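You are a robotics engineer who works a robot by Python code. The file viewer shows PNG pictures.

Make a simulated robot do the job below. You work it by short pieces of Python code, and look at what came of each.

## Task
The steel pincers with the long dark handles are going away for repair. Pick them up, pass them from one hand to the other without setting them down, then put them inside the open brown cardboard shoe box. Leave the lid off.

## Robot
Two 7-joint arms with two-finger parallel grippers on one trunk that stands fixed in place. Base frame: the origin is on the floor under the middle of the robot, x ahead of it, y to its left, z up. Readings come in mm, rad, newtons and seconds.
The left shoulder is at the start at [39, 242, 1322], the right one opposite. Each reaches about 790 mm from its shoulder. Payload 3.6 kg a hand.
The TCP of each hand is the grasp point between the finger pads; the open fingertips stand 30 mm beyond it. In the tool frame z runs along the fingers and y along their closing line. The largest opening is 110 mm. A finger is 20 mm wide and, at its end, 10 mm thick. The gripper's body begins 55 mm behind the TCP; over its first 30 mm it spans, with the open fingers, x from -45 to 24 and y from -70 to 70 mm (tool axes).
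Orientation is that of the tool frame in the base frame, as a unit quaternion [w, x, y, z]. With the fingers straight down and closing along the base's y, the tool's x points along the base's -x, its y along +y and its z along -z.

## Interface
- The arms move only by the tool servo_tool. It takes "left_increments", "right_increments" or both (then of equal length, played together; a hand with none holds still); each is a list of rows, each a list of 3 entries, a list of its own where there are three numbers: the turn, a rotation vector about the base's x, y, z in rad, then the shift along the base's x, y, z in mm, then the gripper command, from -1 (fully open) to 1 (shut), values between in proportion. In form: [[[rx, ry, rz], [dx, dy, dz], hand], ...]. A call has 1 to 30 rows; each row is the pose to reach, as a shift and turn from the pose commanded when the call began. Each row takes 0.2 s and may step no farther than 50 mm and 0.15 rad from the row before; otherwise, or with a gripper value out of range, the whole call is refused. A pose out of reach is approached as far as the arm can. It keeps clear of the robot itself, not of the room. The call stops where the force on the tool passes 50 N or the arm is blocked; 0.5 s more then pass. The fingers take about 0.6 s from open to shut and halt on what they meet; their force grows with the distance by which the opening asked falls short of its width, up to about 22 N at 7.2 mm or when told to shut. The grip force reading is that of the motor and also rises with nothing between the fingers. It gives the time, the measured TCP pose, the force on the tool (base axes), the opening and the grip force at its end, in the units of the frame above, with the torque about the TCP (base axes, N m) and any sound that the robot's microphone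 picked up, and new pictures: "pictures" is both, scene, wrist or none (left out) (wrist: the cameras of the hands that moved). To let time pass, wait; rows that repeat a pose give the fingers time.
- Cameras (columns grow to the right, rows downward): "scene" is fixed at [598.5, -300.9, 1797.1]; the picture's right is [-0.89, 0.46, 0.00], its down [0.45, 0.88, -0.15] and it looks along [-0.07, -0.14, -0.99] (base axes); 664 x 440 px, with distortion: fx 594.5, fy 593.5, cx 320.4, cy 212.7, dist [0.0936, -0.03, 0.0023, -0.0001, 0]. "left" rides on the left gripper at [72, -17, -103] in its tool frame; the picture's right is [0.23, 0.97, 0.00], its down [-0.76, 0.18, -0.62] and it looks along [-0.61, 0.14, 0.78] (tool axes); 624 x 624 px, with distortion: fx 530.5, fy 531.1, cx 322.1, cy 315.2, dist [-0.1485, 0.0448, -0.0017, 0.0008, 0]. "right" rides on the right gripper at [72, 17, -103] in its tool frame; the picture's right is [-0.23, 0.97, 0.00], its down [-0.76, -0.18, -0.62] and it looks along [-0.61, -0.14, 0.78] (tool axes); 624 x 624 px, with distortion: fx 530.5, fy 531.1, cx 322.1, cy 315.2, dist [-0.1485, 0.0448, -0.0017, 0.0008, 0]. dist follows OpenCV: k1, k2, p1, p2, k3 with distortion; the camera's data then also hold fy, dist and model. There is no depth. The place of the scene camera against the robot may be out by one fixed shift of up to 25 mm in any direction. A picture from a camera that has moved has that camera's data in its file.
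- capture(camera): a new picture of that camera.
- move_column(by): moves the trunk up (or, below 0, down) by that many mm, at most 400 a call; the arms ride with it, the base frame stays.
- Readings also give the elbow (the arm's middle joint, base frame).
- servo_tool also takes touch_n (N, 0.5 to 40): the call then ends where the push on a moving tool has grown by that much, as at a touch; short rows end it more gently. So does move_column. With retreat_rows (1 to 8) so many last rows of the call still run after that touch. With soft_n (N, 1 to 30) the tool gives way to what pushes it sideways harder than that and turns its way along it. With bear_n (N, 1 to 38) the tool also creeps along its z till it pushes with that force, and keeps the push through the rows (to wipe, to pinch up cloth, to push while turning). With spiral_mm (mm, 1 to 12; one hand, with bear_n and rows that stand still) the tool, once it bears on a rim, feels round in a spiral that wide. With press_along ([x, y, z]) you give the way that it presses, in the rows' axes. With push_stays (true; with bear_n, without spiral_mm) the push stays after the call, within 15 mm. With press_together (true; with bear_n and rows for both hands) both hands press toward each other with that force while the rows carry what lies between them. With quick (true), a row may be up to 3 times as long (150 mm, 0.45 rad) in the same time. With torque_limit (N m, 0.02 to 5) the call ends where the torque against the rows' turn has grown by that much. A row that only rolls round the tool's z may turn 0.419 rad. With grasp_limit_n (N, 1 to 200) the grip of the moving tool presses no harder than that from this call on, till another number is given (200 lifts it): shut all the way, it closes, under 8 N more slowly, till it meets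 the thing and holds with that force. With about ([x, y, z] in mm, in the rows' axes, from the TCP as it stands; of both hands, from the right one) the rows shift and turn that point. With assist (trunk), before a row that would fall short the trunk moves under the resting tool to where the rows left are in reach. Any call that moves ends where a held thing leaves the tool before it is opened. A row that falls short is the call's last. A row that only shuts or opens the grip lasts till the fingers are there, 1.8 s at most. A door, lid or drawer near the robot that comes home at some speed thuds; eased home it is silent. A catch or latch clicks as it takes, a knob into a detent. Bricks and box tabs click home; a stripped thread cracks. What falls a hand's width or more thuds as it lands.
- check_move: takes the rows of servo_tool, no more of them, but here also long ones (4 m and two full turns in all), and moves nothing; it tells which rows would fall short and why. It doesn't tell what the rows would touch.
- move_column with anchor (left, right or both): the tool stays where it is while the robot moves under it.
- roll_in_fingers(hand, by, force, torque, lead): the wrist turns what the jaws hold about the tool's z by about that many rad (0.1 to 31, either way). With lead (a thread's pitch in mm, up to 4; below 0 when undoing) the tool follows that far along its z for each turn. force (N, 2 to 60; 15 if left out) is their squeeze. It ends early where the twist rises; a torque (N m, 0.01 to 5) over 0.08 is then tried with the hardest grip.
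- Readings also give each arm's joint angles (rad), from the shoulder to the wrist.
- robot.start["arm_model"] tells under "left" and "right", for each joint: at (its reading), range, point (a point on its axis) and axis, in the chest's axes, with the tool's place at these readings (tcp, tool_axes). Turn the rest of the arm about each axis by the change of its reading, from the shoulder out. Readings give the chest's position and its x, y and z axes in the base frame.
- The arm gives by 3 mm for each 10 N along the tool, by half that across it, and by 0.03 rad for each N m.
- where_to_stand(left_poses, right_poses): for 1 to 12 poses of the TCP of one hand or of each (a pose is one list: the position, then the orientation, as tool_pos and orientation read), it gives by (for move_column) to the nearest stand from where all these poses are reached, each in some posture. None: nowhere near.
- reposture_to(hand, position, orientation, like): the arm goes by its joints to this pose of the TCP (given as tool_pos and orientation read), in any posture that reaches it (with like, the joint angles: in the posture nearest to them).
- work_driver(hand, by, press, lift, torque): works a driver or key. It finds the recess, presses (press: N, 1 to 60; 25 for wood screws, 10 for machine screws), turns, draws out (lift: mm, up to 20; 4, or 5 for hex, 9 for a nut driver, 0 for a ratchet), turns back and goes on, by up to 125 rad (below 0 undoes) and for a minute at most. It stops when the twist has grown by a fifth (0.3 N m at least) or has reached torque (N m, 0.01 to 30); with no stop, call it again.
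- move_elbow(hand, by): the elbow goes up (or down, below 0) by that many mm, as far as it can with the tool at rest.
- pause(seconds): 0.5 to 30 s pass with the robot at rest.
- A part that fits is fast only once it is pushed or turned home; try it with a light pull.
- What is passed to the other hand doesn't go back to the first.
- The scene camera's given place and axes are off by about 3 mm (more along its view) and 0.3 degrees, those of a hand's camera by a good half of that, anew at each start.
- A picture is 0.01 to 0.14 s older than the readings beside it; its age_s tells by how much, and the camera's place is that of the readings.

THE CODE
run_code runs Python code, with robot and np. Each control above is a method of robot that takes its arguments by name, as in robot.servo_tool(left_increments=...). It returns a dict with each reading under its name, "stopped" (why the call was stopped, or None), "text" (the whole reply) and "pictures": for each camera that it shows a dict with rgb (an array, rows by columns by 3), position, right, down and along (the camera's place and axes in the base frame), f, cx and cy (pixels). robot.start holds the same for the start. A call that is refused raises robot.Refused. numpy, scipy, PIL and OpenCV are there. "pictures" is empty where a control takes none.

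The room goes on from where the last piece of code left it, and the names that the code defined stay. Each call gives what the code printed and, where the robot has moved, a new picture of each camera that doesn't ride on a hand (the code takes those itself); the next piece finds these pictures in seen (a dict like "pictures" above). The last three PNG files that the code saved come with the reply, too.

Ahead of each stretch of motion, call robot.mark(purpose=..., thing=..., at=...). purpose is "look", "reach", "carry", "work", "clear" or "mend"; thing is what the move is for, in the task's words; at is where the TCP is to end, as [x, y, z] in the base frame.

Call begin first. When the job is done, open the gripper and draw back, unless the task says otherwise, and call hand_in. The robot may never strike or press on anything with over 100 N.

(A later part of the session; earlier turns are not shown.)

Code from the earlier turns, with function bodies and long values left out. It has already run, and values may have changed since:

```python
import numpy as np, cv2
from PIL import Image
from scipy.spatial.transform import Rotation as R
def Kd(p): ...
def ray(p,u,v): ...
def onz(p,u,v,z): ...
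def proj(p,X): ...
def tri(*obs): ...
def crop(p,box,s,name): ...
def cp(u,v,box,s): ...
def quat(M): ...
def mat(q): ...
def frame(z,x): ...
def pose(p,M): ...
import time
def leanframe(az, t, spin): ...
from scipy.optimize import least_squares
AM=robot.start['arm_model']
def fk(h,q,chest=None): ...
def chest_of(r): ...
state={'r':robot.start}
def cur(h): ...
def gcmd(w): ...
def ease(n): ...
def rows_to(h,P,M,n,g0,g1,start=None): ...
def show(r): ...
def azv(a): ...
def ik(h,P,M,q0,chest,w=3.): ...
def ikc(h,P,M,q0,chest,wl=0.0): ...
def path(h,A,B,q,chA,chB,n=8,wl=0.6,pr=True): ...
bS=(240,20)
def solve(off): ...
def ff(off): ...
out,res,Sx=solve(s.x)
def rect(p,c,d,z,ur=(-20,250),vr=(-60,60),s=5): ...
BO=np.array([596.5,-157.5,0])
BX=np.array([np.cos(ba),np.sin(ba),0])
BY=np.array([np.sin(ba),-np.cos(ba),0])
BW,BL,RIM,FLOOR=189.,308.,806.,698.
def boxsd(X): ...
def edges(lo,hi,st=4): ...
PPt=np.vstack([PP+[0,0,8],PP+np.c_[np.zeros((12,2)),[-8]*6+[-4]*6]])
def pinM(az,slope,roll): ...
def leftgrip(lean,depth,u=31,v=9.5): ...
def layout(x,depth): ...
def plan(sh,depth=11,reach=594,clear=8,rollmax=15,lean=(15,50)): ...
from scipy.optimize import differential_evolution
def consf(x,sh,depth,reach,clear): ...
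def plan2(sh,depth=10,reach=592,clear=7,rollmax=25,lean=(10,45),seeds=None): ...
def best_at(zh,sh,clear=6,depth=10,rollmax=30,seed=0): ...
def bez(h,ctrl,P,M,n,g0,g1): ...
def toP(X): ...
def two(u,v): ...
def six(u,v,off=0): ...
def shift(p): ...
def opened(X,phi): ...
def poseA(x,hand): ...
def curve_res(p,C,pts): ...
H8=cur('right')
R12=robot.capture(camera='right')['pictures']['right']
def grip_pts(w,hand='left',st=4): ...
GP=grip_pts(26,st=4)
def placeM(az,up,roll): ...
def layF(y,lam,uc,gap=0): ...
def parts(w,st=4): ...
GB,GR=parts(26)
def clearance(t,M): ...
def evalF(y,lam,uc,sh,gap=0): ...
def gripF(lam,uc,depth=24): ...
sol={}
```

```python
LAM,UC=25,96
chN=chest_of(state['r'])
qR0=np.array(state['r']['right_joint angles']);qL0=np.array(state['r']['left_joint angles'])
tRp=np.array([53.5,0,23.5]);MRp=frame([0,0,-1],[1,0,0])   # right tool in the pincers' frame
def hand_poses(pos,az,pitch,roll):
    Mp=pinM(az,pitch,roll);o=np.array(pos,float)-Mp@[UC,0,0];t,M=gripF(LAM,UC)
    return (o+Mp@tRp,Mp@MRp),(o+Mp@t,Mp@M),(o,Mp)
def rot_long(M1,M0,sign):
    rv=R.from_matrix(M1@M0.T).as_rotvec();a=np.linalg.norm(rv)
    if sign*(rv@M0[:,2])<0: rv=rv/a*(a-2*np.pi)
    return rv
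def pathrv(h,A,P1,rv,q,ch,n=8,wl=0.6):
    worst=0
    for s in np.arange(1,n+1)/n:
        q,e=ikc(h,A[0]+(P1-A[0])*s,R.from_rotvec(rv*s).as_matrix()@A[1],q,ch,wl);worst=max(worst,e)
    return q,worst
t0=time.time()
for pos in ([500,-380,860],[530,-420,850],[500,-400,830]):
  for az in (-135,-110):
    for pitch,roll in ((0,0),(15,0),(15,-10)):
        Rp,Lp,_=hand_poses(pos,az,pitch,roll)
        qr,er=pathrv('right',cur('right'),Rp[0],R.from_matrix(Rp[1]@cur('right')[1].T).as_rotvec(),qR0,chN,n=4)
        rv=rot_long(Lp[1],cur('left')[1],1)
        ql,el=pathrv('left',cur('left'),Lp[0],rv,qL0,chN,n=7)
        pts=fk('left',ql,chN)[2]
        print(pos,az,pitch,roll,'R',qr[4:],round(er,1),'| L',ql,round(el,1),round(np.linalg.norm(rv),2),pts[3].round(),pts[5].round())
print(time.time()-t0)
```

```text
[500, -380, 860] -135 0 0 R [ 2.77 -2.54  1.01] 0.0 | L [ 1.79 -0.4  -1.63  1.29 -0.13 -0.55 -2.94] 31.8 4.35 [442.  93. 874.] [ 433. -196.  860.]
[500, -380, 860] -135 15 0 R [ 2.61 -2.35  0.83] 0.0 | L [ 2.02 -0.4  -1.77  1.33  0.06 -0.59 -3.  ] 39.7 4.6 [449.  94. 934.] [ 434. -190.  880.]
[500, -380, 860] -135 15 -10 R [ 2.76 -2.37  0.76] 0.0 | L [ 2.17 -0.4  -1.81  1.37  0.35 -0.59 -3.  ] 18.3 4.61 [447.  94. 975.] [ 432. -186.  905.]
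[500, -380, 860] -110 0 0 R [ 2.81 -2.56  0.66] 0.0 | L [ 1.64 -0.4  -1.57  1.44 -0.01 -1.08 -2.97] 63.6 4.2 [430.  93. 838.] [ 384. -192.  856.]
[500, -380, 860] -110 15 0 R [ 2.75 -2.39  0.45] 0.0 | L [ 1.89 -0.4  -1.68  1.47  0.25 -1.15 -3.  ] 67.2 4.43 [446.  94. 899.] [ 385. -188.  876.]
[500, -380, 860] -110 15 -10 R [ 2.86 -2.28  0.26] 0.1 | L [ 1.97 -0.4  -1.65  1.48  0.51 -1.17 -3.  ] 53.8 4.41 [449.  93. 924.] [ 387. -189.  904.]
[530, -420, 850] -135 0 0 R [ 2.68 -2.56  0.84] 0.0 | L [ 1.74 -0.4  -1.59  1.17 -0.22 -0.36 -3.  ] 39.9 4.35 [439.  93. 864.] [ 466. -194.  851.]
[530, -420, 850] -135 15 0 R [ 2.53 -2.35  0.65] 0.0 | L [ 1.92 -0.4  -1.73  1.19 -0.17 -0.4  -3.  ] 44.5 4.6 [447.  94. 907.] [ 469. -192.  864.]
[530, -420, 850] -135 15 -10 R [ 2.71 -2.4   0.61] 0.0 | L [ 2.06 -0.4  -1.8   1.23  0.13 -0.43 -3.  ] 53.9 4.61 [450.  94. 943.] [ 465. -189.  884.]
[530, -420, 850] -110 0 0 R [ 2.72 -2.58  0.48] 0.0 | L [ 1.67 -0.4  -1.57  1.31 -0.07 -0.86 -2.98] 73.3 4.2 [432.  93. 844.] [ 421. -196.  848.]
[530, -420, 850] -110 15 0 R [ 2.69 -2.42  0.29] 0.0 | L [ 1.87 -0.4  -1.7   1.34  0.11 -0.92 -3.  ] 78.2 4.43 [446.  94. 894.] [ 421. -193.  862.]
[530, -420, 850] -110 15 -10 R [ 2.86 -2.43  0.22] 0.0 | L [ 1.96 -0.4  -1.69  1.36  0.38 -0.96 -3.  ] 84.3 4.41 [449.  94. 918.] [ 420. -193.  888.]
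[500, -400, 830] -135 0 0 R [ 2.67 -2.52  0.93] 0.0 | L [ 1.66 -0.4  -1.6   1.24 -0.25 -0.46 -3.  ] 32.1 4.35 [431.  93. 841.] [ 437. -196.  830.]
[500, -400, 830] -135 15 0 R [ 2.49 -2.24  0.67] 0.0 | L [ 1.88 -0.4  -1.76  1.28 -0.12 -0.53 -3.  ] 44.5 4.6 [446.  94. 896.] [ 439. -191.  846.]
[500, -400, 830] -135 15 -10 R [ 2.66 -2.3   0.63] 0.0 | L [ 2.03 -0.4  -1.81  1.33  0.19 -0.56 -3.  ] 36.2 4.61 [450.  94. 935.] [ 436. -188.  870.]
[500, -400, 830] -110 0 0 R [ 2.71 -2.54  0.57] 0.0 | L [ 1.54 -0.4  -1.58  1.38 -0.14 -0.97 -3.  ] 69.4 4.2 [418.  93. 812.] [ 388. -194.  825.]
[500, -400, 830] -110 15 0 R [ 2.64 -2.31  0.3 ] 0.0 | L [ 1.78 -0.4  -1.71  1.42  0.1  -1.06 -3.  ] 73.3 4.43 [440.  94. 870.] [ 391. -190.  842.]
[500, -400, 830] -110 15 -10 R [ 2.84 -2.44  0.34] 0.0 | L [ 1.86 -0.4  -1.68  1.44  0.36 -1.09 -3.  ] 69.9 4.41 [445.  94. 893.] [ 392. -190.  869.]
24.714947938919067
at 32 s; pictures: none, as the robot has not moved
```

```python
AX={h:np.array(AM[h]['axis'])/np.linalg.norm(AM[h]['axis'],axis=1)[:,None] for h in AM}
PT={h:np.array(AM[h]['point']) for h in AM};AT={h:np.array(AM[h]['at']) for h in AM};RG={h:np.array(AM[h]['range']) for h in AM}
def skew(a): return np.array([[0,-a[2],a[1]],[a[2],0,-a[0]],[-a[1],a[0],0]])
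KK={h:[skew(a) for a in AX[h]] for h in AM};K2={h:[k@k for k in KK[h]] for h in AM};I3=np.eye(3)
TA={h:R.from_matrix(np.array(AM[h]['tool_axes']).T).as_matrix() for h in AM};TC_={h:np.array(AM[h]['tcp']) for h in AM}
def fkj(h,q,ch):
    Rm=ch[1];t=ch[0];pts=np.zeros((7,3));ax=np.zeros((7,3));dq=q-AT[h];s=np.sin(dq);c=1-np.cos(dq)
    for i in range(7):
        p=PT[h][i];pts[i]=Rm@p+t;ax[i]=Rm@AX[h][i]
        Rm=Rm@(I3+s[i]*KK[h][i]+c[i]*K2[h][i]);t=pts[i]-Rm@p
    P=Rm@TC_[h]+t
    return P,Rm@TA[h],pts,np.vstack([np.cross(ax,P-pts).T,200*ax.T])
def rlog(M):
    v=np.array([M[2,1]-M[1,2],M[0,2]-M[2,0],M[1,0]-M[0,1]])/2;s=np.linalg.norm(v);a=np.arctan2(s,(np.trace(M)-1)/2)
    return v*(a/s if s>1e-9 else 1)
def ikf(h,P,M,q,ch,it=40,mg=0.03):
    lo,hi=RG[h][:,0]+mg,RG[h][:,1]-mg;q=np.clip(q,lo,hi)
    for k in range(it):
        p,m,pts,J=fkj(h,q,ch);e=np.r_[P-p,200*rlog(M@m.T)]
        if np.linalg.norm(e)<.2: break
        free=np.ones(7,bool)
        for _ in range(3):
            Jf=J*free;dq=Jf.T@np.linalg.solve(Jf@Jf.T+30*np.eye(6),e)
            bad=((q<=lo+1e-6)&(dq<0))|((q>=hi-1e-6)&(dq>0))
            if not bad.any(): break
            free&=~bad
        q=np.clip(q+dq*min(1,.4/max(1e-9,np.abs(dq).max())),lo,hi)
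    return q,np.linalg.norm(e),pts
chLow=(np.array([188,0,887.]),R.from_rotvec([0,0.548,0]).as_matrix())
rng=np.random.default_rng(0)
def allik(h,P,M,ch,n=30):
    out=[]
    for k in range(n):
        q,e,pts=ikf(h,P,M,rng.uniform(RG[h][:,0],RG[h][:,1]),ch,60);out.append((e,q,pts[3]))
    out.sort(key=lambda a:a[0]);res=[]
    for e,q,el in out:
        if e<max(1,out[0][0]+1) and all(np.abs(q-b[1]).max()>.7 for b in res): res.append((e,q,el))
    return res
for key,uc in ((('low',27),96),(('low',18),91)):
    o,Mp,t,M=layF(sol[key],key[1],uc);print(key,'wrist',t-190*M[:,2])
    for e,q,el in allik('left',t,M,chLow): print('  ',round(e,1),q,el.round())
    print(robot.where_to_stand(left_poses=[pose(t,M)])['text'])
for pos,az,pi_,ro in (([500,-300,885],-135,15,0),([520,-290,885],-115,15,0)):
    Rp,Lp,_=hand_poses(pos,az,pi_,ro);print(pos,az)
    for e,q,el in allik('left',*Lp,chN): print('  L',round(e,1),q,el.round())
    for e,q,el in allik('right',*Rp,chN): print('  R',round(e,1),q,el.round())
```

```text
('low', 27) wrist [ 623.9  -158.05  881.2 ]
   13.1 [ 2.17 -0.37 -1.66  0.83  1.54 -0.82 -2.97] [483. 103. 910.]
by: None
('low', 18) wrist [ 609.03 -169.42  879.38]
   30.8 [ 2.18 -0.37 -1.68  0.81 -2.19  0.91 -0.26] [484. 102. 849.]
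by: None
[500, -300, 885] -135
  L 0.0 [ 1.52 -0.2  -1.27  1.68  0.49 -0.83  2.28] [442. 153. 804.]
  L 0.0 [ 2.51 -0.3  -2.06  1.68 -0.03 -0.79 -2.25] [ 436.  125. 1064.]
  L 0.0 [ 2.28 -0.2  -1.88  1.68  2.83  0.74  0.07] [ 466.  151. 1007.]
  R 0.0 [ 0.2   2.29  0.46  2.05  2.65 -1.31  0.23] [ 251. -468. 1141.]
  R 0.0 [-0.11  2.07  0.91  2.05 -1.57  1.63  2.7 ] [ 278. -505. 1073.]
  R 0.0 [-1.02  2.02  2.02  2.05 -2.1   2.21  2.56] [ 331. -511.  968.]
  R 0.0 [ 0.31  2.52  0.21  2.05 -0.89  1.1   2.48] [ 236. -418. 1190.]
  R 0.0 [ 2.45  1.16 -1.52  2.05  2.55 -1.99  0.81] [ 311. -515. 1004.]
  R 0.1 [ 1.78  0.99 -0.68  2.05 -2.53  2.65  2.29] [ 361. -492.  917.]
[520, -290, 885] -115
  L 0.0 [ 1.94 -0.25 -1.62  1.68  2.83  1.26 -0.62] [468. 137. 916.]
  L 0.0 [ 1.72 -0.25 -1.47  1.68  0.32 -1.26  2.96] [456. 136. 856.]
  L 0.0 [ 2.02 -0.25 -1.67  1.68  0.41 -1.26 -2.97] [468. 136. 937.]
  R 0.0 [ 0.22  2.54  0.28  1.96 -0.82  1.17  2.08] [ 260. -413. 1187.]
  R 0.0 [ 2.76  1.06 -1.94  1.96  2.61 -1.76  0.27] [ 310. -501. 1050.]
  R 0.0 [ 1.75  0.88 -0.63  1.96 -2.66  2.81  1.83] [ 384. -471.  906.]
  R 0.0 [ 0.16  2.41  0.41  1.96  2.83 -1.26 -0.26] [ 267. -441. 1162.]
  R 0.1 [-0.34  2.09  1.15  1.96 -1.58  1.73  2.33] [ 307. -500. 1055.]
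at 32 s; pictures: scene
```

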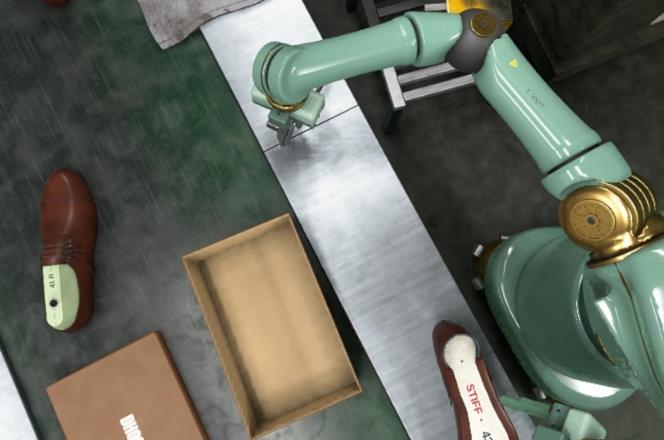

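```python
def reach_margin(W,ch,q2=-0.39):
    # elbow arc at the shoulder's inward limit
    q=np.array([2.2,q2,-1.65,1,0,0,0.]);pts=fkj('left',q,ch)[2];sh=pts[1];el=pts[3]
    r=np.hypot(el[0]-sh[0],el[2]-sh[2]);L=np.linalg.norm(pts[5]-el)
    return el[1],r,L,sh
EY,ER,EL,SH=reach_margin(None,chLow);print(EY,ER,EL,SH)
def rmarg(W,sh=None):
    sh=SH if sh is None else sh
    return min(EL-np.hypot(np.hypot(W[0]-sh[0],W[2]-sh[2])-ER,W[1]-EY),598-np.linalg.norm(W-sh))
def gF(lam,uc,side=1,flip=False,depth=24):
    l=np.radians(lam);z=np.array([np.sin(l),side*np.cos(l),0]);M=frame(z,[1 if flip else -1,0,0]);return np.array([uc,0,0])-z*(30-depth),M
def gA(lam,u=24,depth=11): return leftgrip(lam,depth,u=u)
def opt(grip,w,seed=0,clr=6,sh=None,rollmax=45):
    global GB,GR
    GB,GR=parts(w,5);tg,Mg=grip
    def lay(y):
        M=R.from_rotvec(azv(y[3])*np.radians(y[5])).as_matrix()@leanframe(y[3],y[4],y[3]+180)
        t=np.array(y[:3]);Mp=M@Mg.T;return t,M,t-Mp@tg,Mp
    def ev(y):
        t,M,o,Mp=lay(y);X=PPt@Mp.T+o;a=(X-BO)@BX;b=(X-BO)@BY
        return rmarg(t-190*M[:,2],sh),clearance(t,M),min(a.min()-3,BW-3-a.max(),b.min()-3,BL-3-b.max()),min((GB@M.T+t)[:,2].min(),X[:,2].min())-FLOOR,(o+Mp@[62,4,0])[2]-FLOOR,X[:,2].max()-FLOOR
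    def f(y):
        rm,cl,pm,fl,com,top=ev(y);return com+0.1*top+20*max(0,clr-cl)+5*max(0,10-pm)+5*max(0,-fl)+5*max(0,3-rm)
    s=differential_evolution(f,[(620,740),(-300,-180),(720,830),(-110,-45),(0,55),(-10,rollmax)],seed=seed,maxiter=70,popsize=14,polish=False)
    return s.x,np.array(ev(s.x)),lay(s.x)
t0=time.time()
for name,g,w in (('A28',gA(28),60),('A45',gA(45),60),('F10',gF(10,86),26),('F25',gF(25,96),26),('F25h',gF(25,96,-1),26),('F-10',gF(-10,82),26)):
    y,e,_=opt(g,w);print(name,y,'reach,clear,pin,floor,com,top',e,round(time.time()-t0))
```

```text
96.55183966244863 277.4819296612343 289.4485678381819 [204.82 242.   876.96]
A28 [ 695.38 -225.26  751.81  -85.2    25.47   20.75] reach,clear,pin,floor,com,top [ 3.23  6.04 31.63 10.29 34.25 54.01] 9
A45 [ 673.28 -244.39  750.67  -88.41   35.88    6.55] reach,clear,pin,floor,com,top [ 2.67  5.95 21.02 -0.03 30.77 48.33] 18
F10 [ 674.53 -253.03  761.7   -95.85   36.37   15.75] reach,clear,pin,floor,com,top [  4.56   6.49  10.04   0.2   45.34 133.19] 27
F25 [ 651.18 -260.88  780.53  -68.87   36.55   -3.95] reach,clear,pin,floor,com,top [  3.77   6.06  10.19  29.16  67.02 120.54] 35
F25h [ 660.16 -257.22  765.46  -94.35   48.32   -0.45] reach,clear,pin,floor,com,top [  4.62   6.1   10.1   19.54  53.68 127.57] 43
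F-10 [ 688.83 -245.72  763.01  -94.69   27.49   26.31] reach,clear,pin,floor,com,top [  3.56   7.07  11.81  -0.22  46.48 150.4 ] 52
at 32 s; pictures: none, as the robot has not moved
```

```python
from scipy.spatial import cKDTree
GRt=grip_pts(24,'right',2)@MRp.T+tRp
tree=cKDTree(GRt)
for al in (50,55,60,65):
    tg,Mg=gA(al,24,8)
    X=grip_pts(49,'left',2)@Mg.T+tg;dd_,_=tree.query(X)
    far=(X[:,2]>40)
    y,e,L_=opt((tg,Mg),60)
    print(al,'fingers',dd_[~far].min().round(1),'bodies',dd_[far].min().round(1),y,e,'slope',np.degrees(np.arcsin(-L_[3][2,0])).round(1))
```

```text
50 fingers 7.0 bodies 11.3 [ 669.53 -249.26  756.98  -91.03   39.67    6.36] [ 5.65  6.71 13.84  0.86 34.77 53.04] slope 10.3
55 fingers 7.3 bodies 18.6 [ 673.2  -252.26  760.18  -89.75   43.06    3.57] [ 4.46  6.47 10.63  0.8  37.94 57.94] slope 11.9
60 fingers 7.6 bodies 25.7 [ 671.31 -253.25  764.44  -92.82   46.1     2.18] [ 3.4   6.08 10.58  0.12 41.86 64.13] slope 13.9
65 fingers 8.1 bodies 32.6 [ 662.41 -253.74  769.62  -95.16   48.91   -0.27] [ 5.29  6.45 10.87  0.07 46.66 71.58] slope 16.1
at 32 s; pictures: none, as the robot has not moved
```

```python
def hoA(pos,az,pitch,roll,al,u=24,depth=8):
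    Mp=pinM(az,pitch,roll);o=np.array(pos,float)-Mp@[24,9.5,0];t,M=gA(al,u,depth)
    return (o+Mp@tRp,Mp@MRp),(o+Mp@t,Mp@M),(o,Mp)
def rel(h,P,M,g):
    p0,M0=cur(h);return [R.from_matrix(M@M0.T).as_rotvec().tolist(),(np.array(P)-p0).tolist(),g]
for pos,az,pitch,roll in (([520,-260,880],-80,15,15),([510,-250,900],-85,20,15)):
  for al in (55,65):
    Rp,Lp,_=hoA(pos,az,pitch,roll,al)
    rr=[rel('right',*Rp,1.)]*3
    rl=[rel('left',Lp[0]-Lp[1][:,2]*k,Lp[1],gcmd(70)) for k in (60,20,0)]
    print(pos,al,Rp[1][:,2],Lp[1][:,2],robot.check_move(left_increments=rl,right_increments=rr)['text'])
    print(ikf('right',*Rp,qR0,chN)[:2],ikf('left',*Lp,qL0,chN)[:2])
```

```text
[520, -260, 880] 55 [ 0.21  0.29 -0.93] [ 0.26 -0.61 -0.75] every row is in reach
(array([ 1.51,  1.12, -0.46,  2.13,  2.62, -2.36,  0.12]), np.float64(0.03600204457347641)) (array([ 1.72, -0.37, -0.96,  1.48,  1.45, -1.88,  0.56]), np.float64(0.16043751464324493))
[520, -260, 880] 65 [ 0.21  0.29 -0.93] [ 0.24 -0.74 -0.63] every row is in reach
(array([ 1.51,  1.12, -0.46,  2.13,  2.62, -2.36,  0.12]), np.float64(0.03600204457347641)) (array([ 1.58, -0.32, -0.92,  1.6 ,  1.32, -1.73,  0.43]), np.float64(0.0012837068509510736))
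[510, -250, 900] 55 [ 0.23  0.35 -0.91] [ 0.2  -0.57 -0.8 ] every row is in reach
(array([ 1.54,  1.16, -0.46,  2.16,  2.63, -2.25,  0.18]), np.float64(0.0007963907289020961)) (array([ 1.83, -0.37, -0.94,  1.43,  1.65, -1.97,  0.54]), np.float64(0.0021823943553896928))
[510, -250, 900] 65 [ 0.23  0.35 -0.91] [ 0.17 -0.7  -0.69] every row is in reach
(array([ 1.54,  1.16, -0.46,  2.16,  2.63, -2.25,  0.18]), np.float64(0.0007963907289020961)) (array([ 1.65, -0.35, -0.85,  1.55,  1.5 , -1.89,  0.43]), np.float64(0.13608978820150694))
at 32 s; pictures: scene
```

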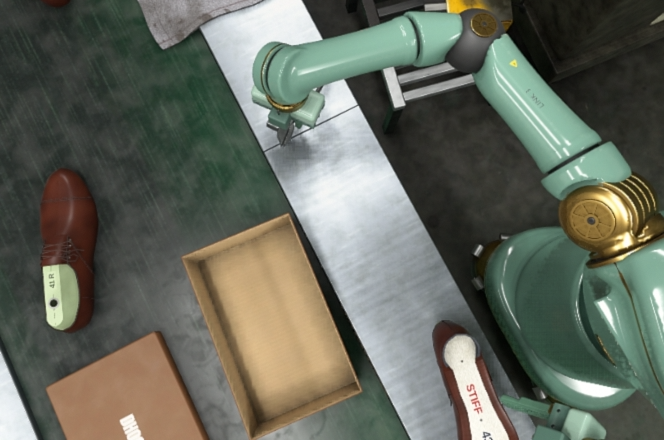

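```python
def intool(p,t,M):
    q=dict(p);q['position']=M.T@(np.array(p['position'])-t)
    for k in ('right','down','along'): q[k]=M.T@np.array(p[k])
    return q
A=intool(Sx,np.array(robot.start['right_tool_pos']),mat(robot.start['right_orientation']))
B=intool(Sx,np.array([395.6,-629.3,850.3]),mat([0.156,-0.423,0.89,0.074]))
C=intool(Sx,*H8)
for name,a,b,c in (('low-',(237,465),(317,500),(255,470)),('low+',(305,572),(475,538),(385,480)),('up-',(303,420),(335,375),(250,410)),('up+',(355,525),(498,408),(378,410)),
                 ('screw-',(252,311),(177,377),(125,386)),('screw+',(451,641),(651,473),(514,387))):
    print(name,tri((A,*cp(*a,(490,60),5)),(B,*cp(*b,(290,0),8)),(C,*cp(*c,bS,7))))
print('tips',tri((A,*cp(152,360,(490,60),5)),(B,*cp(210,658,(290,0),8))))
```

```text
low- (array([-43.97, -11.74, -65.86]), [0.5, 0.3, 0.7])
low+ (array([-44.23,  18.64, -64.35]), [2.0, 0.6, 2.1])
up- (array([-40.58, -11.5 , -94.92]), [2.4, 0.3, 2.5])
up+ (array([-42.76,  17.43, -96.96]), [3.1, 2.0, 1.7])
screw- (array([-23.23, -42.79, -68.41]), [0.8, 0.0, 0.9])
screw+ (array([-24.04,  48.81, -68.87]), [1.2, 0.4, 1.2])
tips (array([ -9.54, -42.96,  22.83]), [9.8, 9.8])
at 32 s; pictures: none, as the robot has not moved
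```

```python
AL=48
HO=([505,-222,908],-86,24,14)
Rp,Lp,(oH,MpH)=hoA(*HO,AL)
PREL=Lp[0]-Lp[1][:,2]*55
print(Rp[0],Rp[1][:,2],Lp[0],Lp[1][:,2],PREL)
p0,M0=cur('right')
rr=bez('right',(p0+Rp[0])/2+[-5,-40,45],Rp[0],Rp[1],15,1,1)
rl=rows_to('left',PREL,Lp[1],15,gcmd(80),gcmd(68))
for row in rr[::2]:
    M=R.from_rotvec(row[0]).as_matrix()@M0;t=p0+row[1];Mp=M@MRp.T;o=t-Mp@tRp;X=PPt@Mp.T+o
    print(t.round(),X[:,2].min().round(),boxsd(X).min().round(),boxsd(grip_pts(24,'right',8)@M.T+t).min().round())
ext=[rel('left',Lp[0],Lp[1],gcmd(68))]*2
up=rel('right',Rp[0]-Rp[1][:,2]*40+[0,-25,0],Rp[1],0.2)
c=robot.check_move(left_increments=rl+ext,right_increments=rr+[rr[-1],up])['text'];print(c)
if c.startswith('every row'):
    robot.mark(purpose='carry',thing='steel pincers',at=Rp[0].tolist())
    r=robot.servo_tool(left_increments=rl,right_increments=rr);show(r)
    R13=robot.capture(camera='right')['pictures']['right'];L13=robot.capture(camera='left')['pictures']['left']
    Image.fromarray(np.hstack([R12['rgb'],R13['rgb']])).save('a.png')
    Image.fromarray(L13['rgb']).resize((1248,1248),Image.BICUBIC).save('b.png')
```

```text
[ 492.59 -258.24  914.73] [ 0.21  0.41 -0.89] [ 500.81 -213.14  927.7 ] [ 0.19 -0.4  -0.9 ] [ 490.34 -191.01  976.94]
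[ 492. -615.  783.] 752.0 119.0 126.0
[ 492. -582.  806.] 766.0 87.0 114.0
[ 491. -535.  834.] 783.0 56.0 91.0
[ 490. -478.  861.] 797.0 47.0 62.0
[ 490. -414.  883.] 808.0 71.0 78.0
[ 491. -351.  900.] 815.0 82.0 91.0
[ 492. -297.  910.] 819.0 66.0 101.0
[ 493. -258.  915.] 820.0 56.0 107.0
every row is in reach
time_s: 35.7
left_tool_pos: [489.9, -191.2, 978.1]
left_orientation: [0.218, 0.715, 0.661, -0.067]
left_force: [0.1, -0.5, -0.4]
left_wrist_torque: [-0.01, 0.0, 0.0]
left_width: 68.5
left_finger_force: 0.1
left_joint angles: [2.162, -0.288, -0.984, 1.382, 2.108, -2.154, 0.728]
left_elbow: [462.9, 128.6, 997.4]
right_tool_pos: [489.6, -258.3, 914.6]
right_orientation: [-0.225, 0.693, -0.682, -0.069]
right_force: [-0.9, -0.5, -2.9]
right_wrist_torque: [0.03, 0.04, -0.02]
right_width: 24.0
right_finger_force: 20.8
right_joint angles: [1.58, 1.1, -0.456, 2.199, 2.662, -2.236, 0.304]
right_elbow: [322.9, -514.9, 898.7]
left joints allow a turn about the tool's z of: [3.84, -2.967]
right joints allow a turn about the tool's z of: [2.967, -3.491]
trunk travel left (down, up): [-58.0, 705.0]
chest position: [156.8, -0.5, 946.8]
chest axes: [[0.9009, 0.0002, -0.4341], [0.0, 1.0, 0.0004], [0.4341, -0.0003, 0.9009]]
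at 36 s; pictures: scene, a.png, b.png
```

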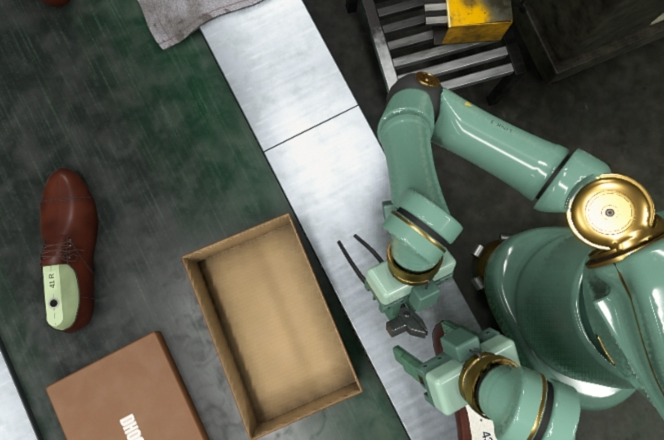

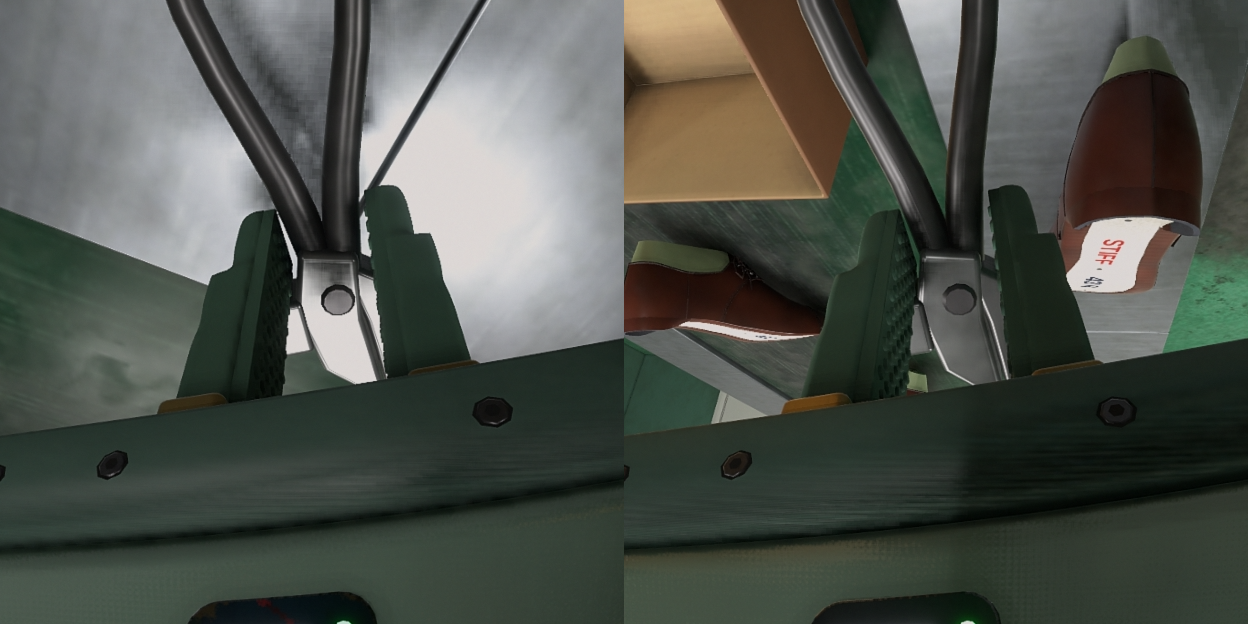

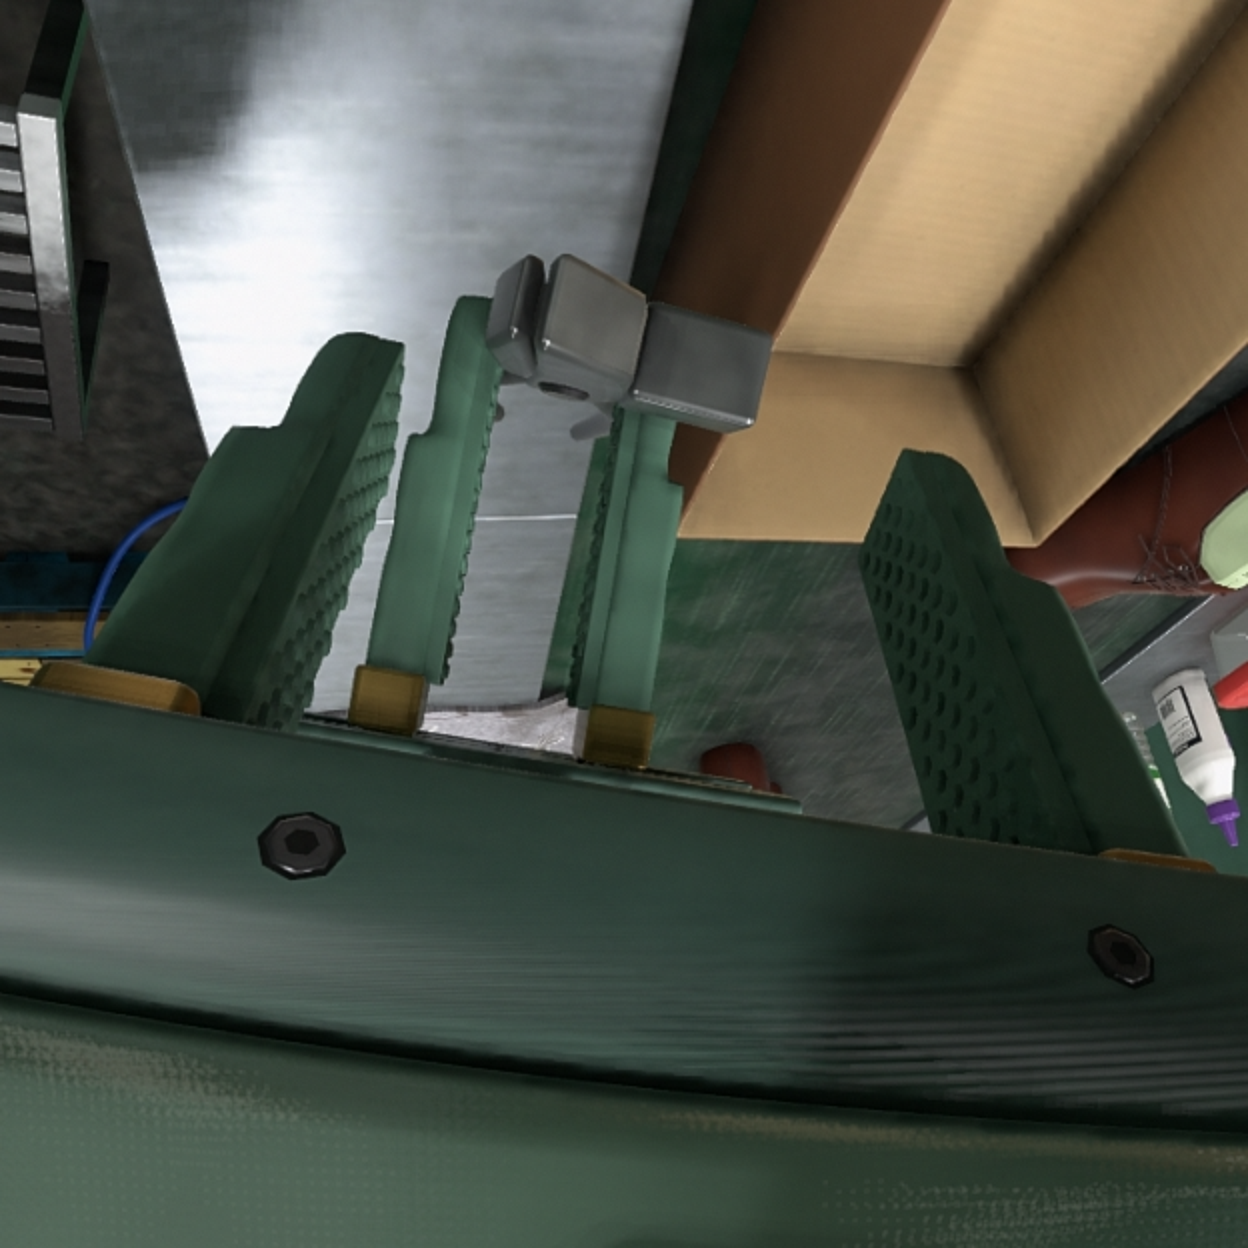

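```python
tR,MRn=cur('right');tL,MLn=cur('left')
MpN=MRn@MRp.T;oN=tR-MpN@tRp
W=lambda X:np.atleast_2d(X)@MpN.T+oN
def fingers(t,M,w): 
    return np.array([t+M@[x,g*w/2,30] for g in (1,-1) for x in (-10,10)])
model={'ham':[[22,34,7.5],[22,34,-7.5],[22,11,7.5],[22,11,-7.5],[39,34,7.5]],'jaw':[[1,-5,7.5],[1,-5,-7.5],[15,9,7.5],[15,9,-7.5],[20,-14.5,6],[20,-14.5,-6],[38,0.3,8.5]],'end':[[216,15,0],[216,-15,0]]}
def overlay(p,box,s,sets,name):
    im=np.array(Image.fromarray(p['rgb']).crop(box).resize(((box[2]-box[0])*s,(box[3]-box[1])*s),Image.BICUBIC))
    for X,c in sets:
        for u,v in proj(p,X):
            if abs(u)<3000 and abs(v)<3000: cv2.circle(im,(int((u-box[0]+.5)*s),int((v-box[1]+.5)*s)),4,c,-1)
    Image.fromarray(im).save(name)
overlay(L13,(160,100,500,400),4,[(W(model['ham']),(255,0,0)),(W(model['jaw']),(255,255,0)),(W(model['end']),(255,0,255)),(fingers(tR,MRn,24),(0,255,255)),(fingers(tL,MLn,68.5),(0,0,255))],'a.png')
overlay(R13,(200,120,460,400),4,[(W(model['ham']),(255,0,0)),(W(model['jaw']),(255,255,0)),(fingers(tR,MRn,24),(0,255,255))],'b.png')
S13=shift(seen['scene'])
overlay(S13,(320,220,500,420),6,[(W(model['ham']),(255,0,0)),(W(model['jaw']),(255,255,0)),(W(model['end']),(255,0,255)),(fingers(tR,MRn,24),(0,255,255)),(fingers(tL,MLn,68.5),(0,0,255))],'c.png')
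```

```text
at 36 s; pictures: a.png, b.png, c.png
```

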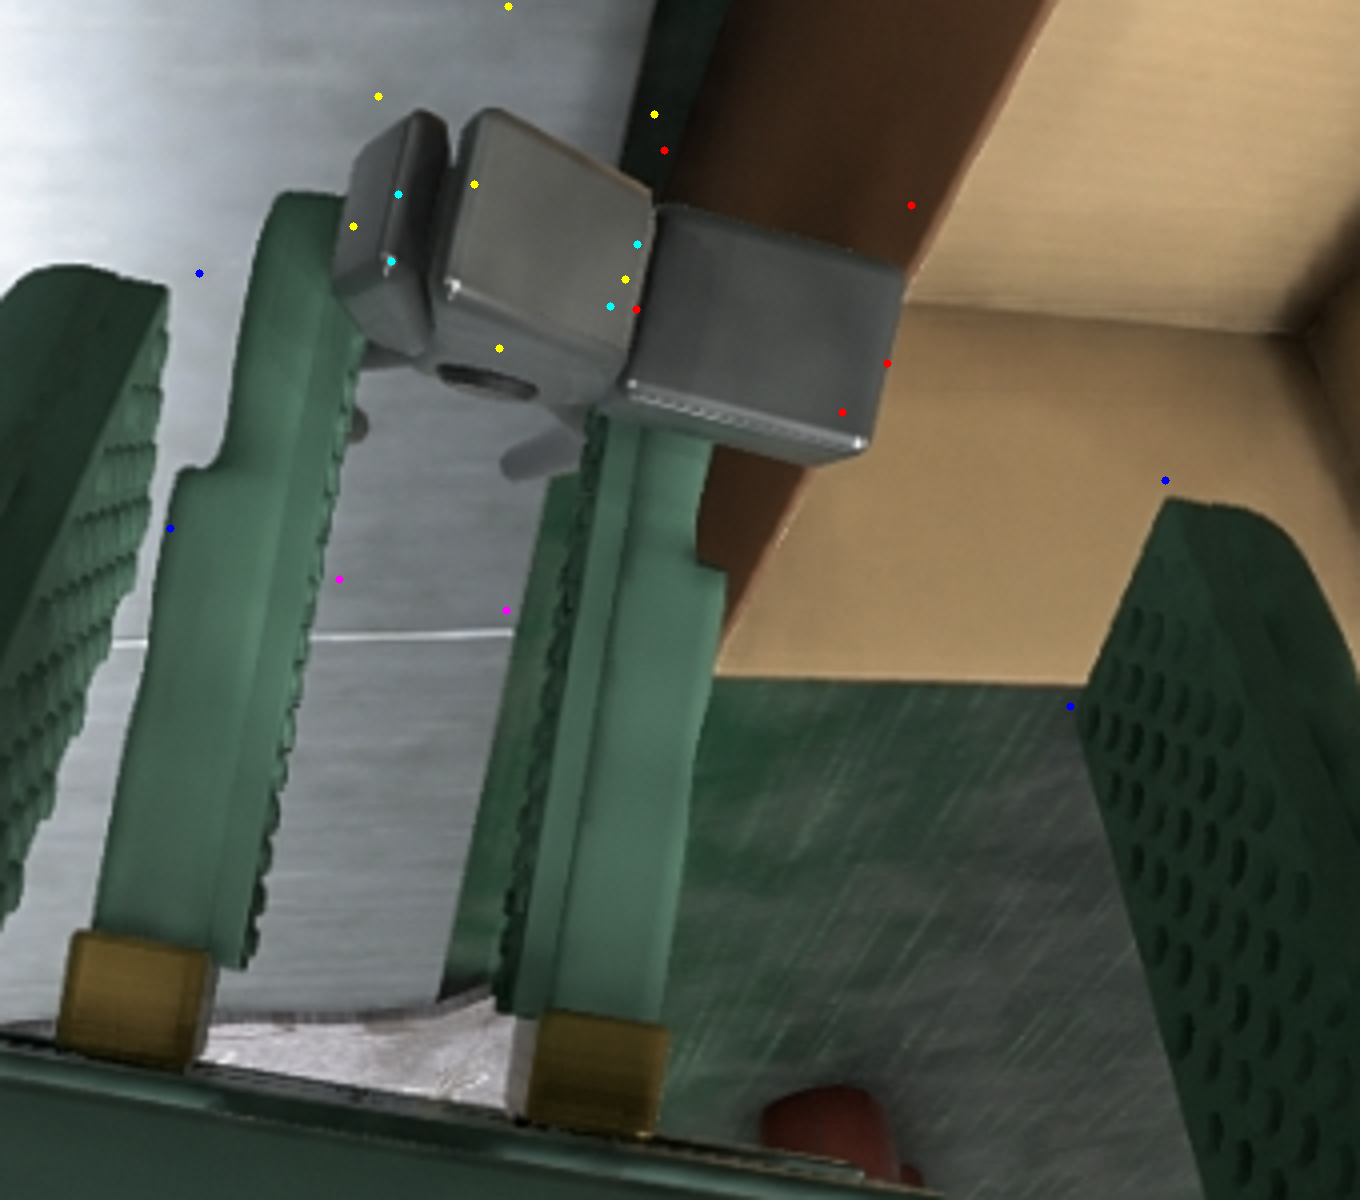

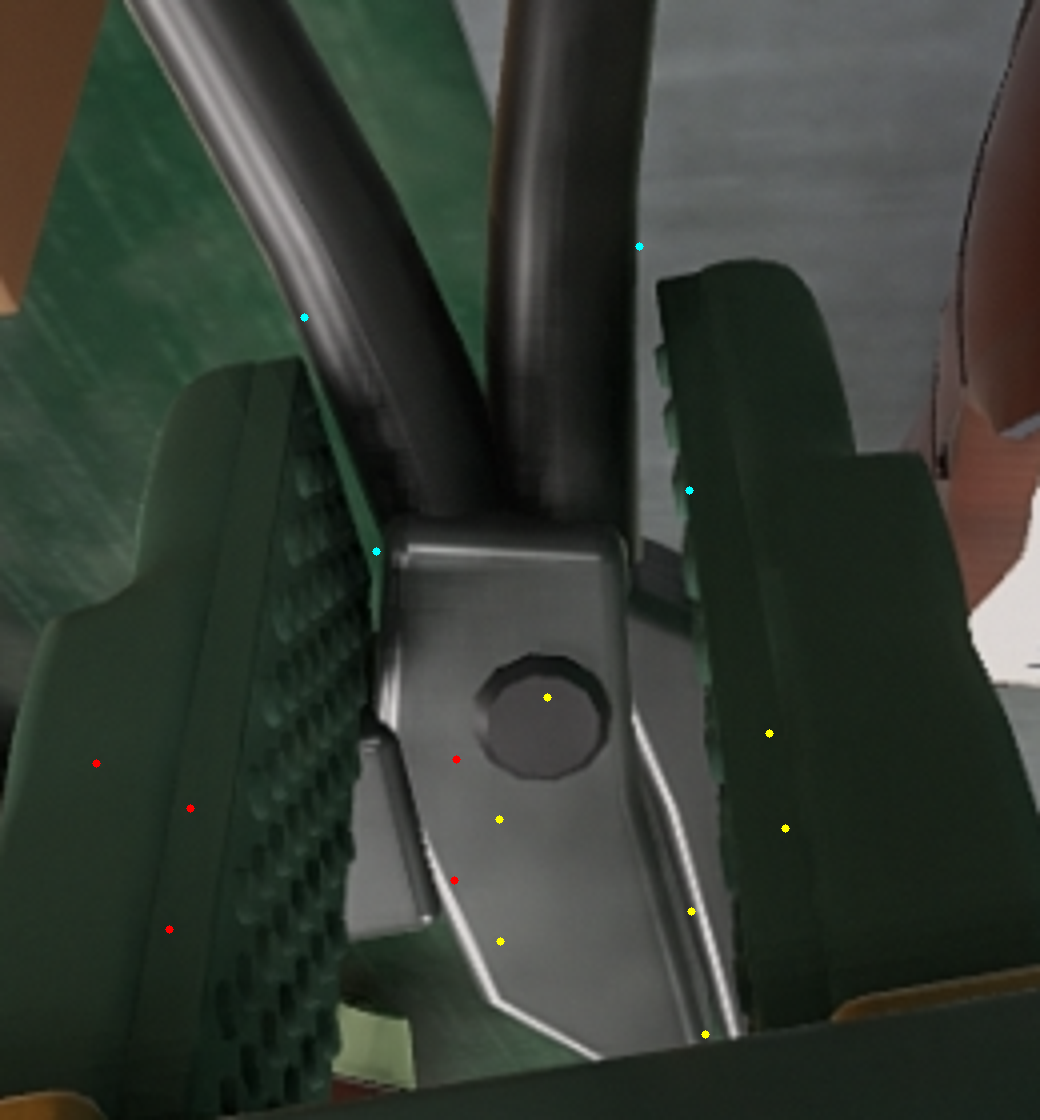

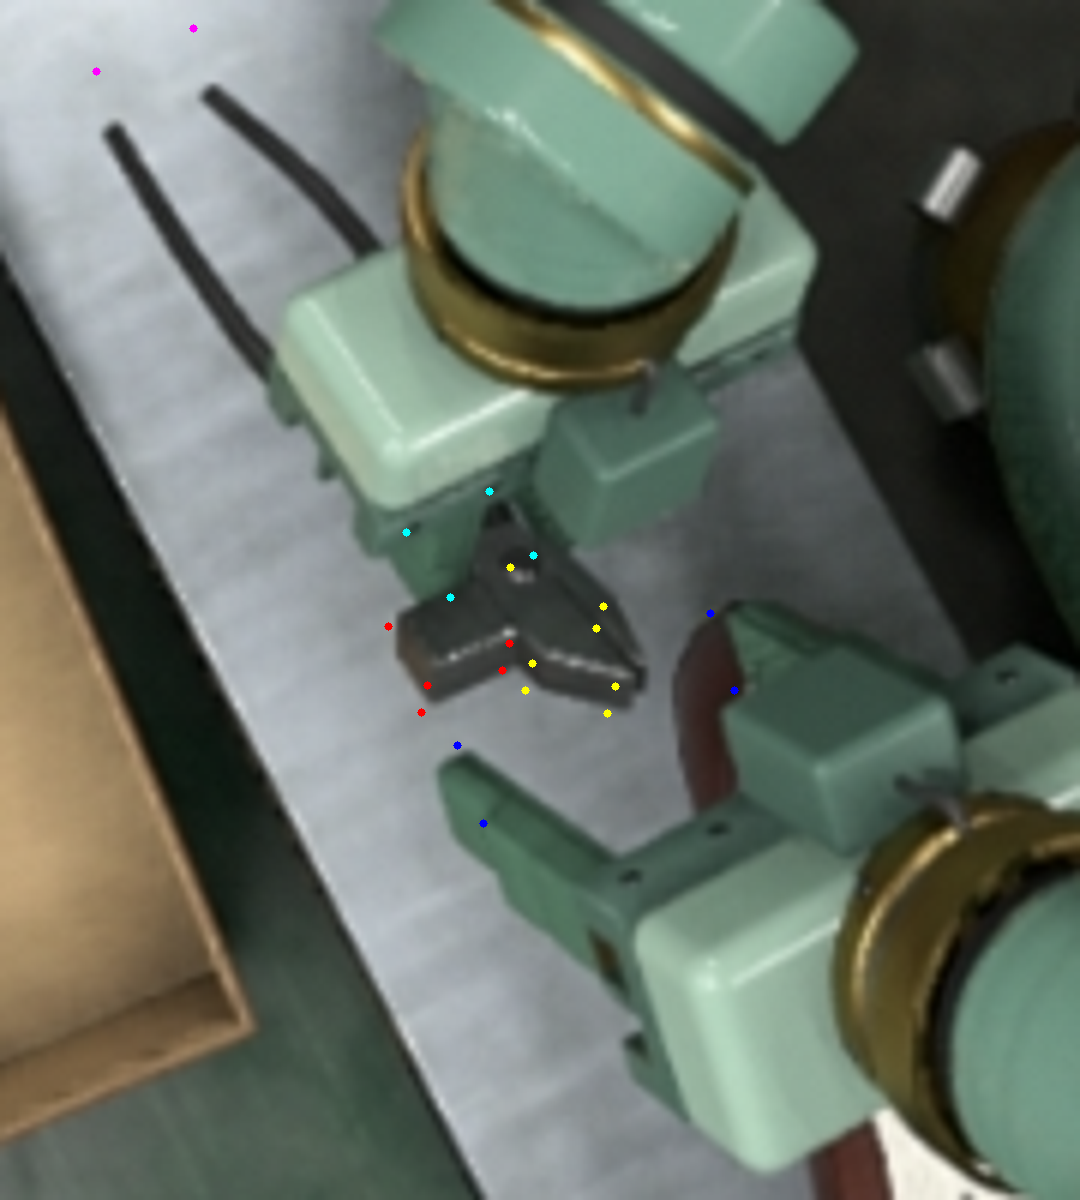

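```python
bl=(160,100);br=(200,120);bs=(320,220)
obsL=[([22.5,33.5,7],(860,444)),([22.5,12,7],(632,384)),([22.5,33.5,-7],(898,276)),([22.5,12,-7],(665,212)),([1.5,-5,6.5],(453,288)),([1.5,-5,-7],(490,114)),([38,.3,8],(487,381)),([215,15,0],(510,466)),([215,-14,0],(352,424))]
obsR=[([38,.3,8.5],(545,722)),([22.5,11.7,7],(428,917)),([15,9,7],(495,1000)),([51,6.5,6.5],(403,548)),([48.5,-6.3,6.5],(612,555))]
obsS=[([216,15,0],(111,129)),([216,-14,0],(208,91)),([38,.3,8.5],(520,568)),([22.5,33.5,7],(432,664)),([22.5,12,7],(512,632)),([1.5,-5,6.5],(630,675))]
def pf(x):
    Rm=R.from_rotvec(np.radians(x[:3])).as_matrix();piv=np.array([43,0,0.])
    return oN+MpN@(piv-Rm@piv+x[3:6]),MpN@Rm
def f(x):
    o,M=pf(x);res=[]
    Lc=dict(L13);Lc['position']=L13['position']+x[6:9];Sc=dict(S13);Sc['position']=S13['position']+x[9:12];Rc=dict(R13);Rc['position']=R13['position']+x[12:15]
    for p,ob,b,s,wt in ((Lc,obsL,bl,4,.35),(Rc,obsR,br,4,.3),(Sc,obsS,bs,6,1.)):
        for X,uv in ob: res+=list(wt*(proj(p,o+M@np.array(X,float))[0]-cp(*uv,b,s)))
    # each hand camera sees its own fingertips: ties the camera to its hand
    for X,uv in ((tL+MLn@[10,-35.5,30],(166,287)),(tL+MLn@[10,35.5,30],(1168,498))): res+=list(.35*(proj(Lc,X)[0]-cp(*uv,bl,4)))
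    for X,uv in ((tR+MRn@[10,-13,30],(302,358)),(tR+MRn@[10,13,30],(658,283))): res+=list(.3*(proj(Rc,X)[0]-cp(*uv,br,4)))
    return np.r_[res,x[6:9]/2,x[9:12]/4,x[12:15]/2]
s=least_squares(f,np.zeros(15));print(s.x,s.cost);print(s.fun)
oP,MP=pf(s.x);xfit=s.x
print('right fingertips in pincer frame',(fingers(tR,MRn,24)-oP)@MP)
print('slope',np.degrees(np.arcsin(-MP[2,0])))
```

```text
[ 2.33  9.36 -1.11  0.7   0.46  0.81  1.11  0.26 -1.06  2.12 -2.33 -1.8
  0.26 -1.36 -1.89] 6.468006365958029
[-0.09 -0.78 -0.25 -0.69 -0.34  0.71 -0.01  0.91  0.2  -0.16  0.39  0.34
  0.   -0.49  0.32  0.05  0.2   0.36 -0.14 -0.19  0.4   0.21 -0.41 -0.4
  0.97  0.69 -0.37 -0.08  0.64  0.12 -0.1   0.25 -0.19 -0.98  0.45  0.87
  0.09  0.16 -1.07 -0.46 -0.13 -0.23  0.14 -0.05 -0.52 -0.34 -0.03 -0.48
  0.55  0.13 -0.53  0.53 -0.58 -0.45  0.13 -0.68 -0.94]
right fingertips in pincer frame [[ 44.19 -12.74  -6.72]
 [ 63.92 -12.28  -3.47]
 [ 43.81  11.24  -7.73]
 [ 63.54  11.69  -4.48]]
slope 33.043501299527115
at 36 s; pictures: none, as the robot has not moved
```

```python
ALp=56
tg,Mg=gA(ALp,23,8.5)
Rz=R.from_euler('z',3,degrees=True).as_matrix();c0=np.array([23,9.7,0])
tg=c0+Rz@(tg-[23,9.5,0]);Mg=Rz@Mg
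PLg=oP+MP@tg-xfit[6:9]*0.5;MLg=MP@Mg
tree=cKDTree(grip_pts(24,'right',2)@MRn.T+tR)
def gp2(w,hand):
    P=[edges((-24,-60,-110),(24,60,-55),2),edges((-45,-17,-97),(-24,17,-63),2),edges((-38,-38,-190),(38,38,-110),2)]
    F=[]
    for g in (1,-1): F+=[edges((-10,g*w/2,8),(10,g*(w/2+10),30),1),edges((-10,g*w/2,-55),(10,g*(w/2+17),8),1)]
    return np.vstack(P),np.vstack(F)
Bb,Ff=gp2(24,'right');tree=cKDTree(np.vstack([Bb,Ff])@MRn.T+tR)
for w in (66,49):
    Bb,Ff=gp2(w,'left');print(w,tree.query(Bb@MLg.T+PLg)[0].min(),tree.query(Ff@MLg.T+PLg)[0].min())
print(PLg,PLg-tL,(PLg-tL)@MLn,np.degrees(R.from_matrix(MLg@MLn.T).as_rotvec()))
rv=R.from_matrix(MLg@MLn.T).as_rotvec();dp=PLg-tL;ax=MLg[:,2];al_=dp@ax;lat=dp-al_*ax
rl=[[(rv*a).tolist(),(lat*a+ax*al_*b).tolist(),gcmd(66)] for a,b in [(.6,.25),(1,.55),(1,.82),(1,1)]]
c=robot.check_move(left_increments=rl)['text'];print(c)
if c.startswith('every row'):
    robot.mark(purpose='reach',thing='steel pincers',at=PLg.tolist())
    r=robot.servo_tool(left_increments=rl,touch_n=4);show(r)
    t,M=cur('left');print('error',(t-PLg)@M)
    L14=robot.capture(camera='left')['pictures']['left'];R14=robot.capture(camera='right')['pictures']['right']
    crop(L14,(140,80,540,420),3,'a.png');crop(R14,(140,120,540,460),3,'b.png')
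    S14=shift(robot.capture(camera='scene')['pictures']['scene']);crop(S14,(340,250,500,410),6,'c.png')
```

```text
66 15.32162434851897 5.469536265624351
49 15.32162434851897 5.453638672282226
[ 496.31 -215.91  931.38] [  6.41 -24.71 -46.72] [-3.94 -3.41 52.98] [ 0.63 -2.85  0.63]
every row is in reach
time_s: 38.3
left_tool_pos: [496.1, -217.6, 931.7]
left_orientation: [0.23, 0.715, 0.658, -0.048]
left_force: [0.2, -0.2, -0.6]
left_wrist_torque: [0.04, 0.01, -0.05]
left_width: 66.3
left_finger_force: 0.0
left_joint angles: [2.11, -0.318, -1.107, 1.379, 1.943, -2.0, 0.653]
left_elbow: [458.1, 120.3, 978.1]
right_tool_pos: [489.6, -258.3, 914.6]
right_orientation: [-0.225, 0.693, -0.682, -0.069]
right_force: [-0.9, 0.6, -4.2]
right_wrist_torque: [0.03, 0.05, -0.02]
right_width: 24.0
right_finger_force: 20.3
right_joint angles: [1.58, 1.1, -0.456, 2.199, 2.662, -2.236, 0.304]
right_elbow: [322.9, -514.9, 898.7]
left joints allow a turn about the tool's z of: [3.665, -2.967]
trunk travel left (down, up): [-58.0, 705.0]
chest position: [156.8, -0.6, 946.7]
chest axes: [[0.9008, 0.0002, -0.4342], [0.0, 1.0, 0.0004], [0.4342, -0.0004, 0.9008]]
error [-1.7  -0.07  0.33]
at 38 s; pictures: scene, a.png, b.png, c.png
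```

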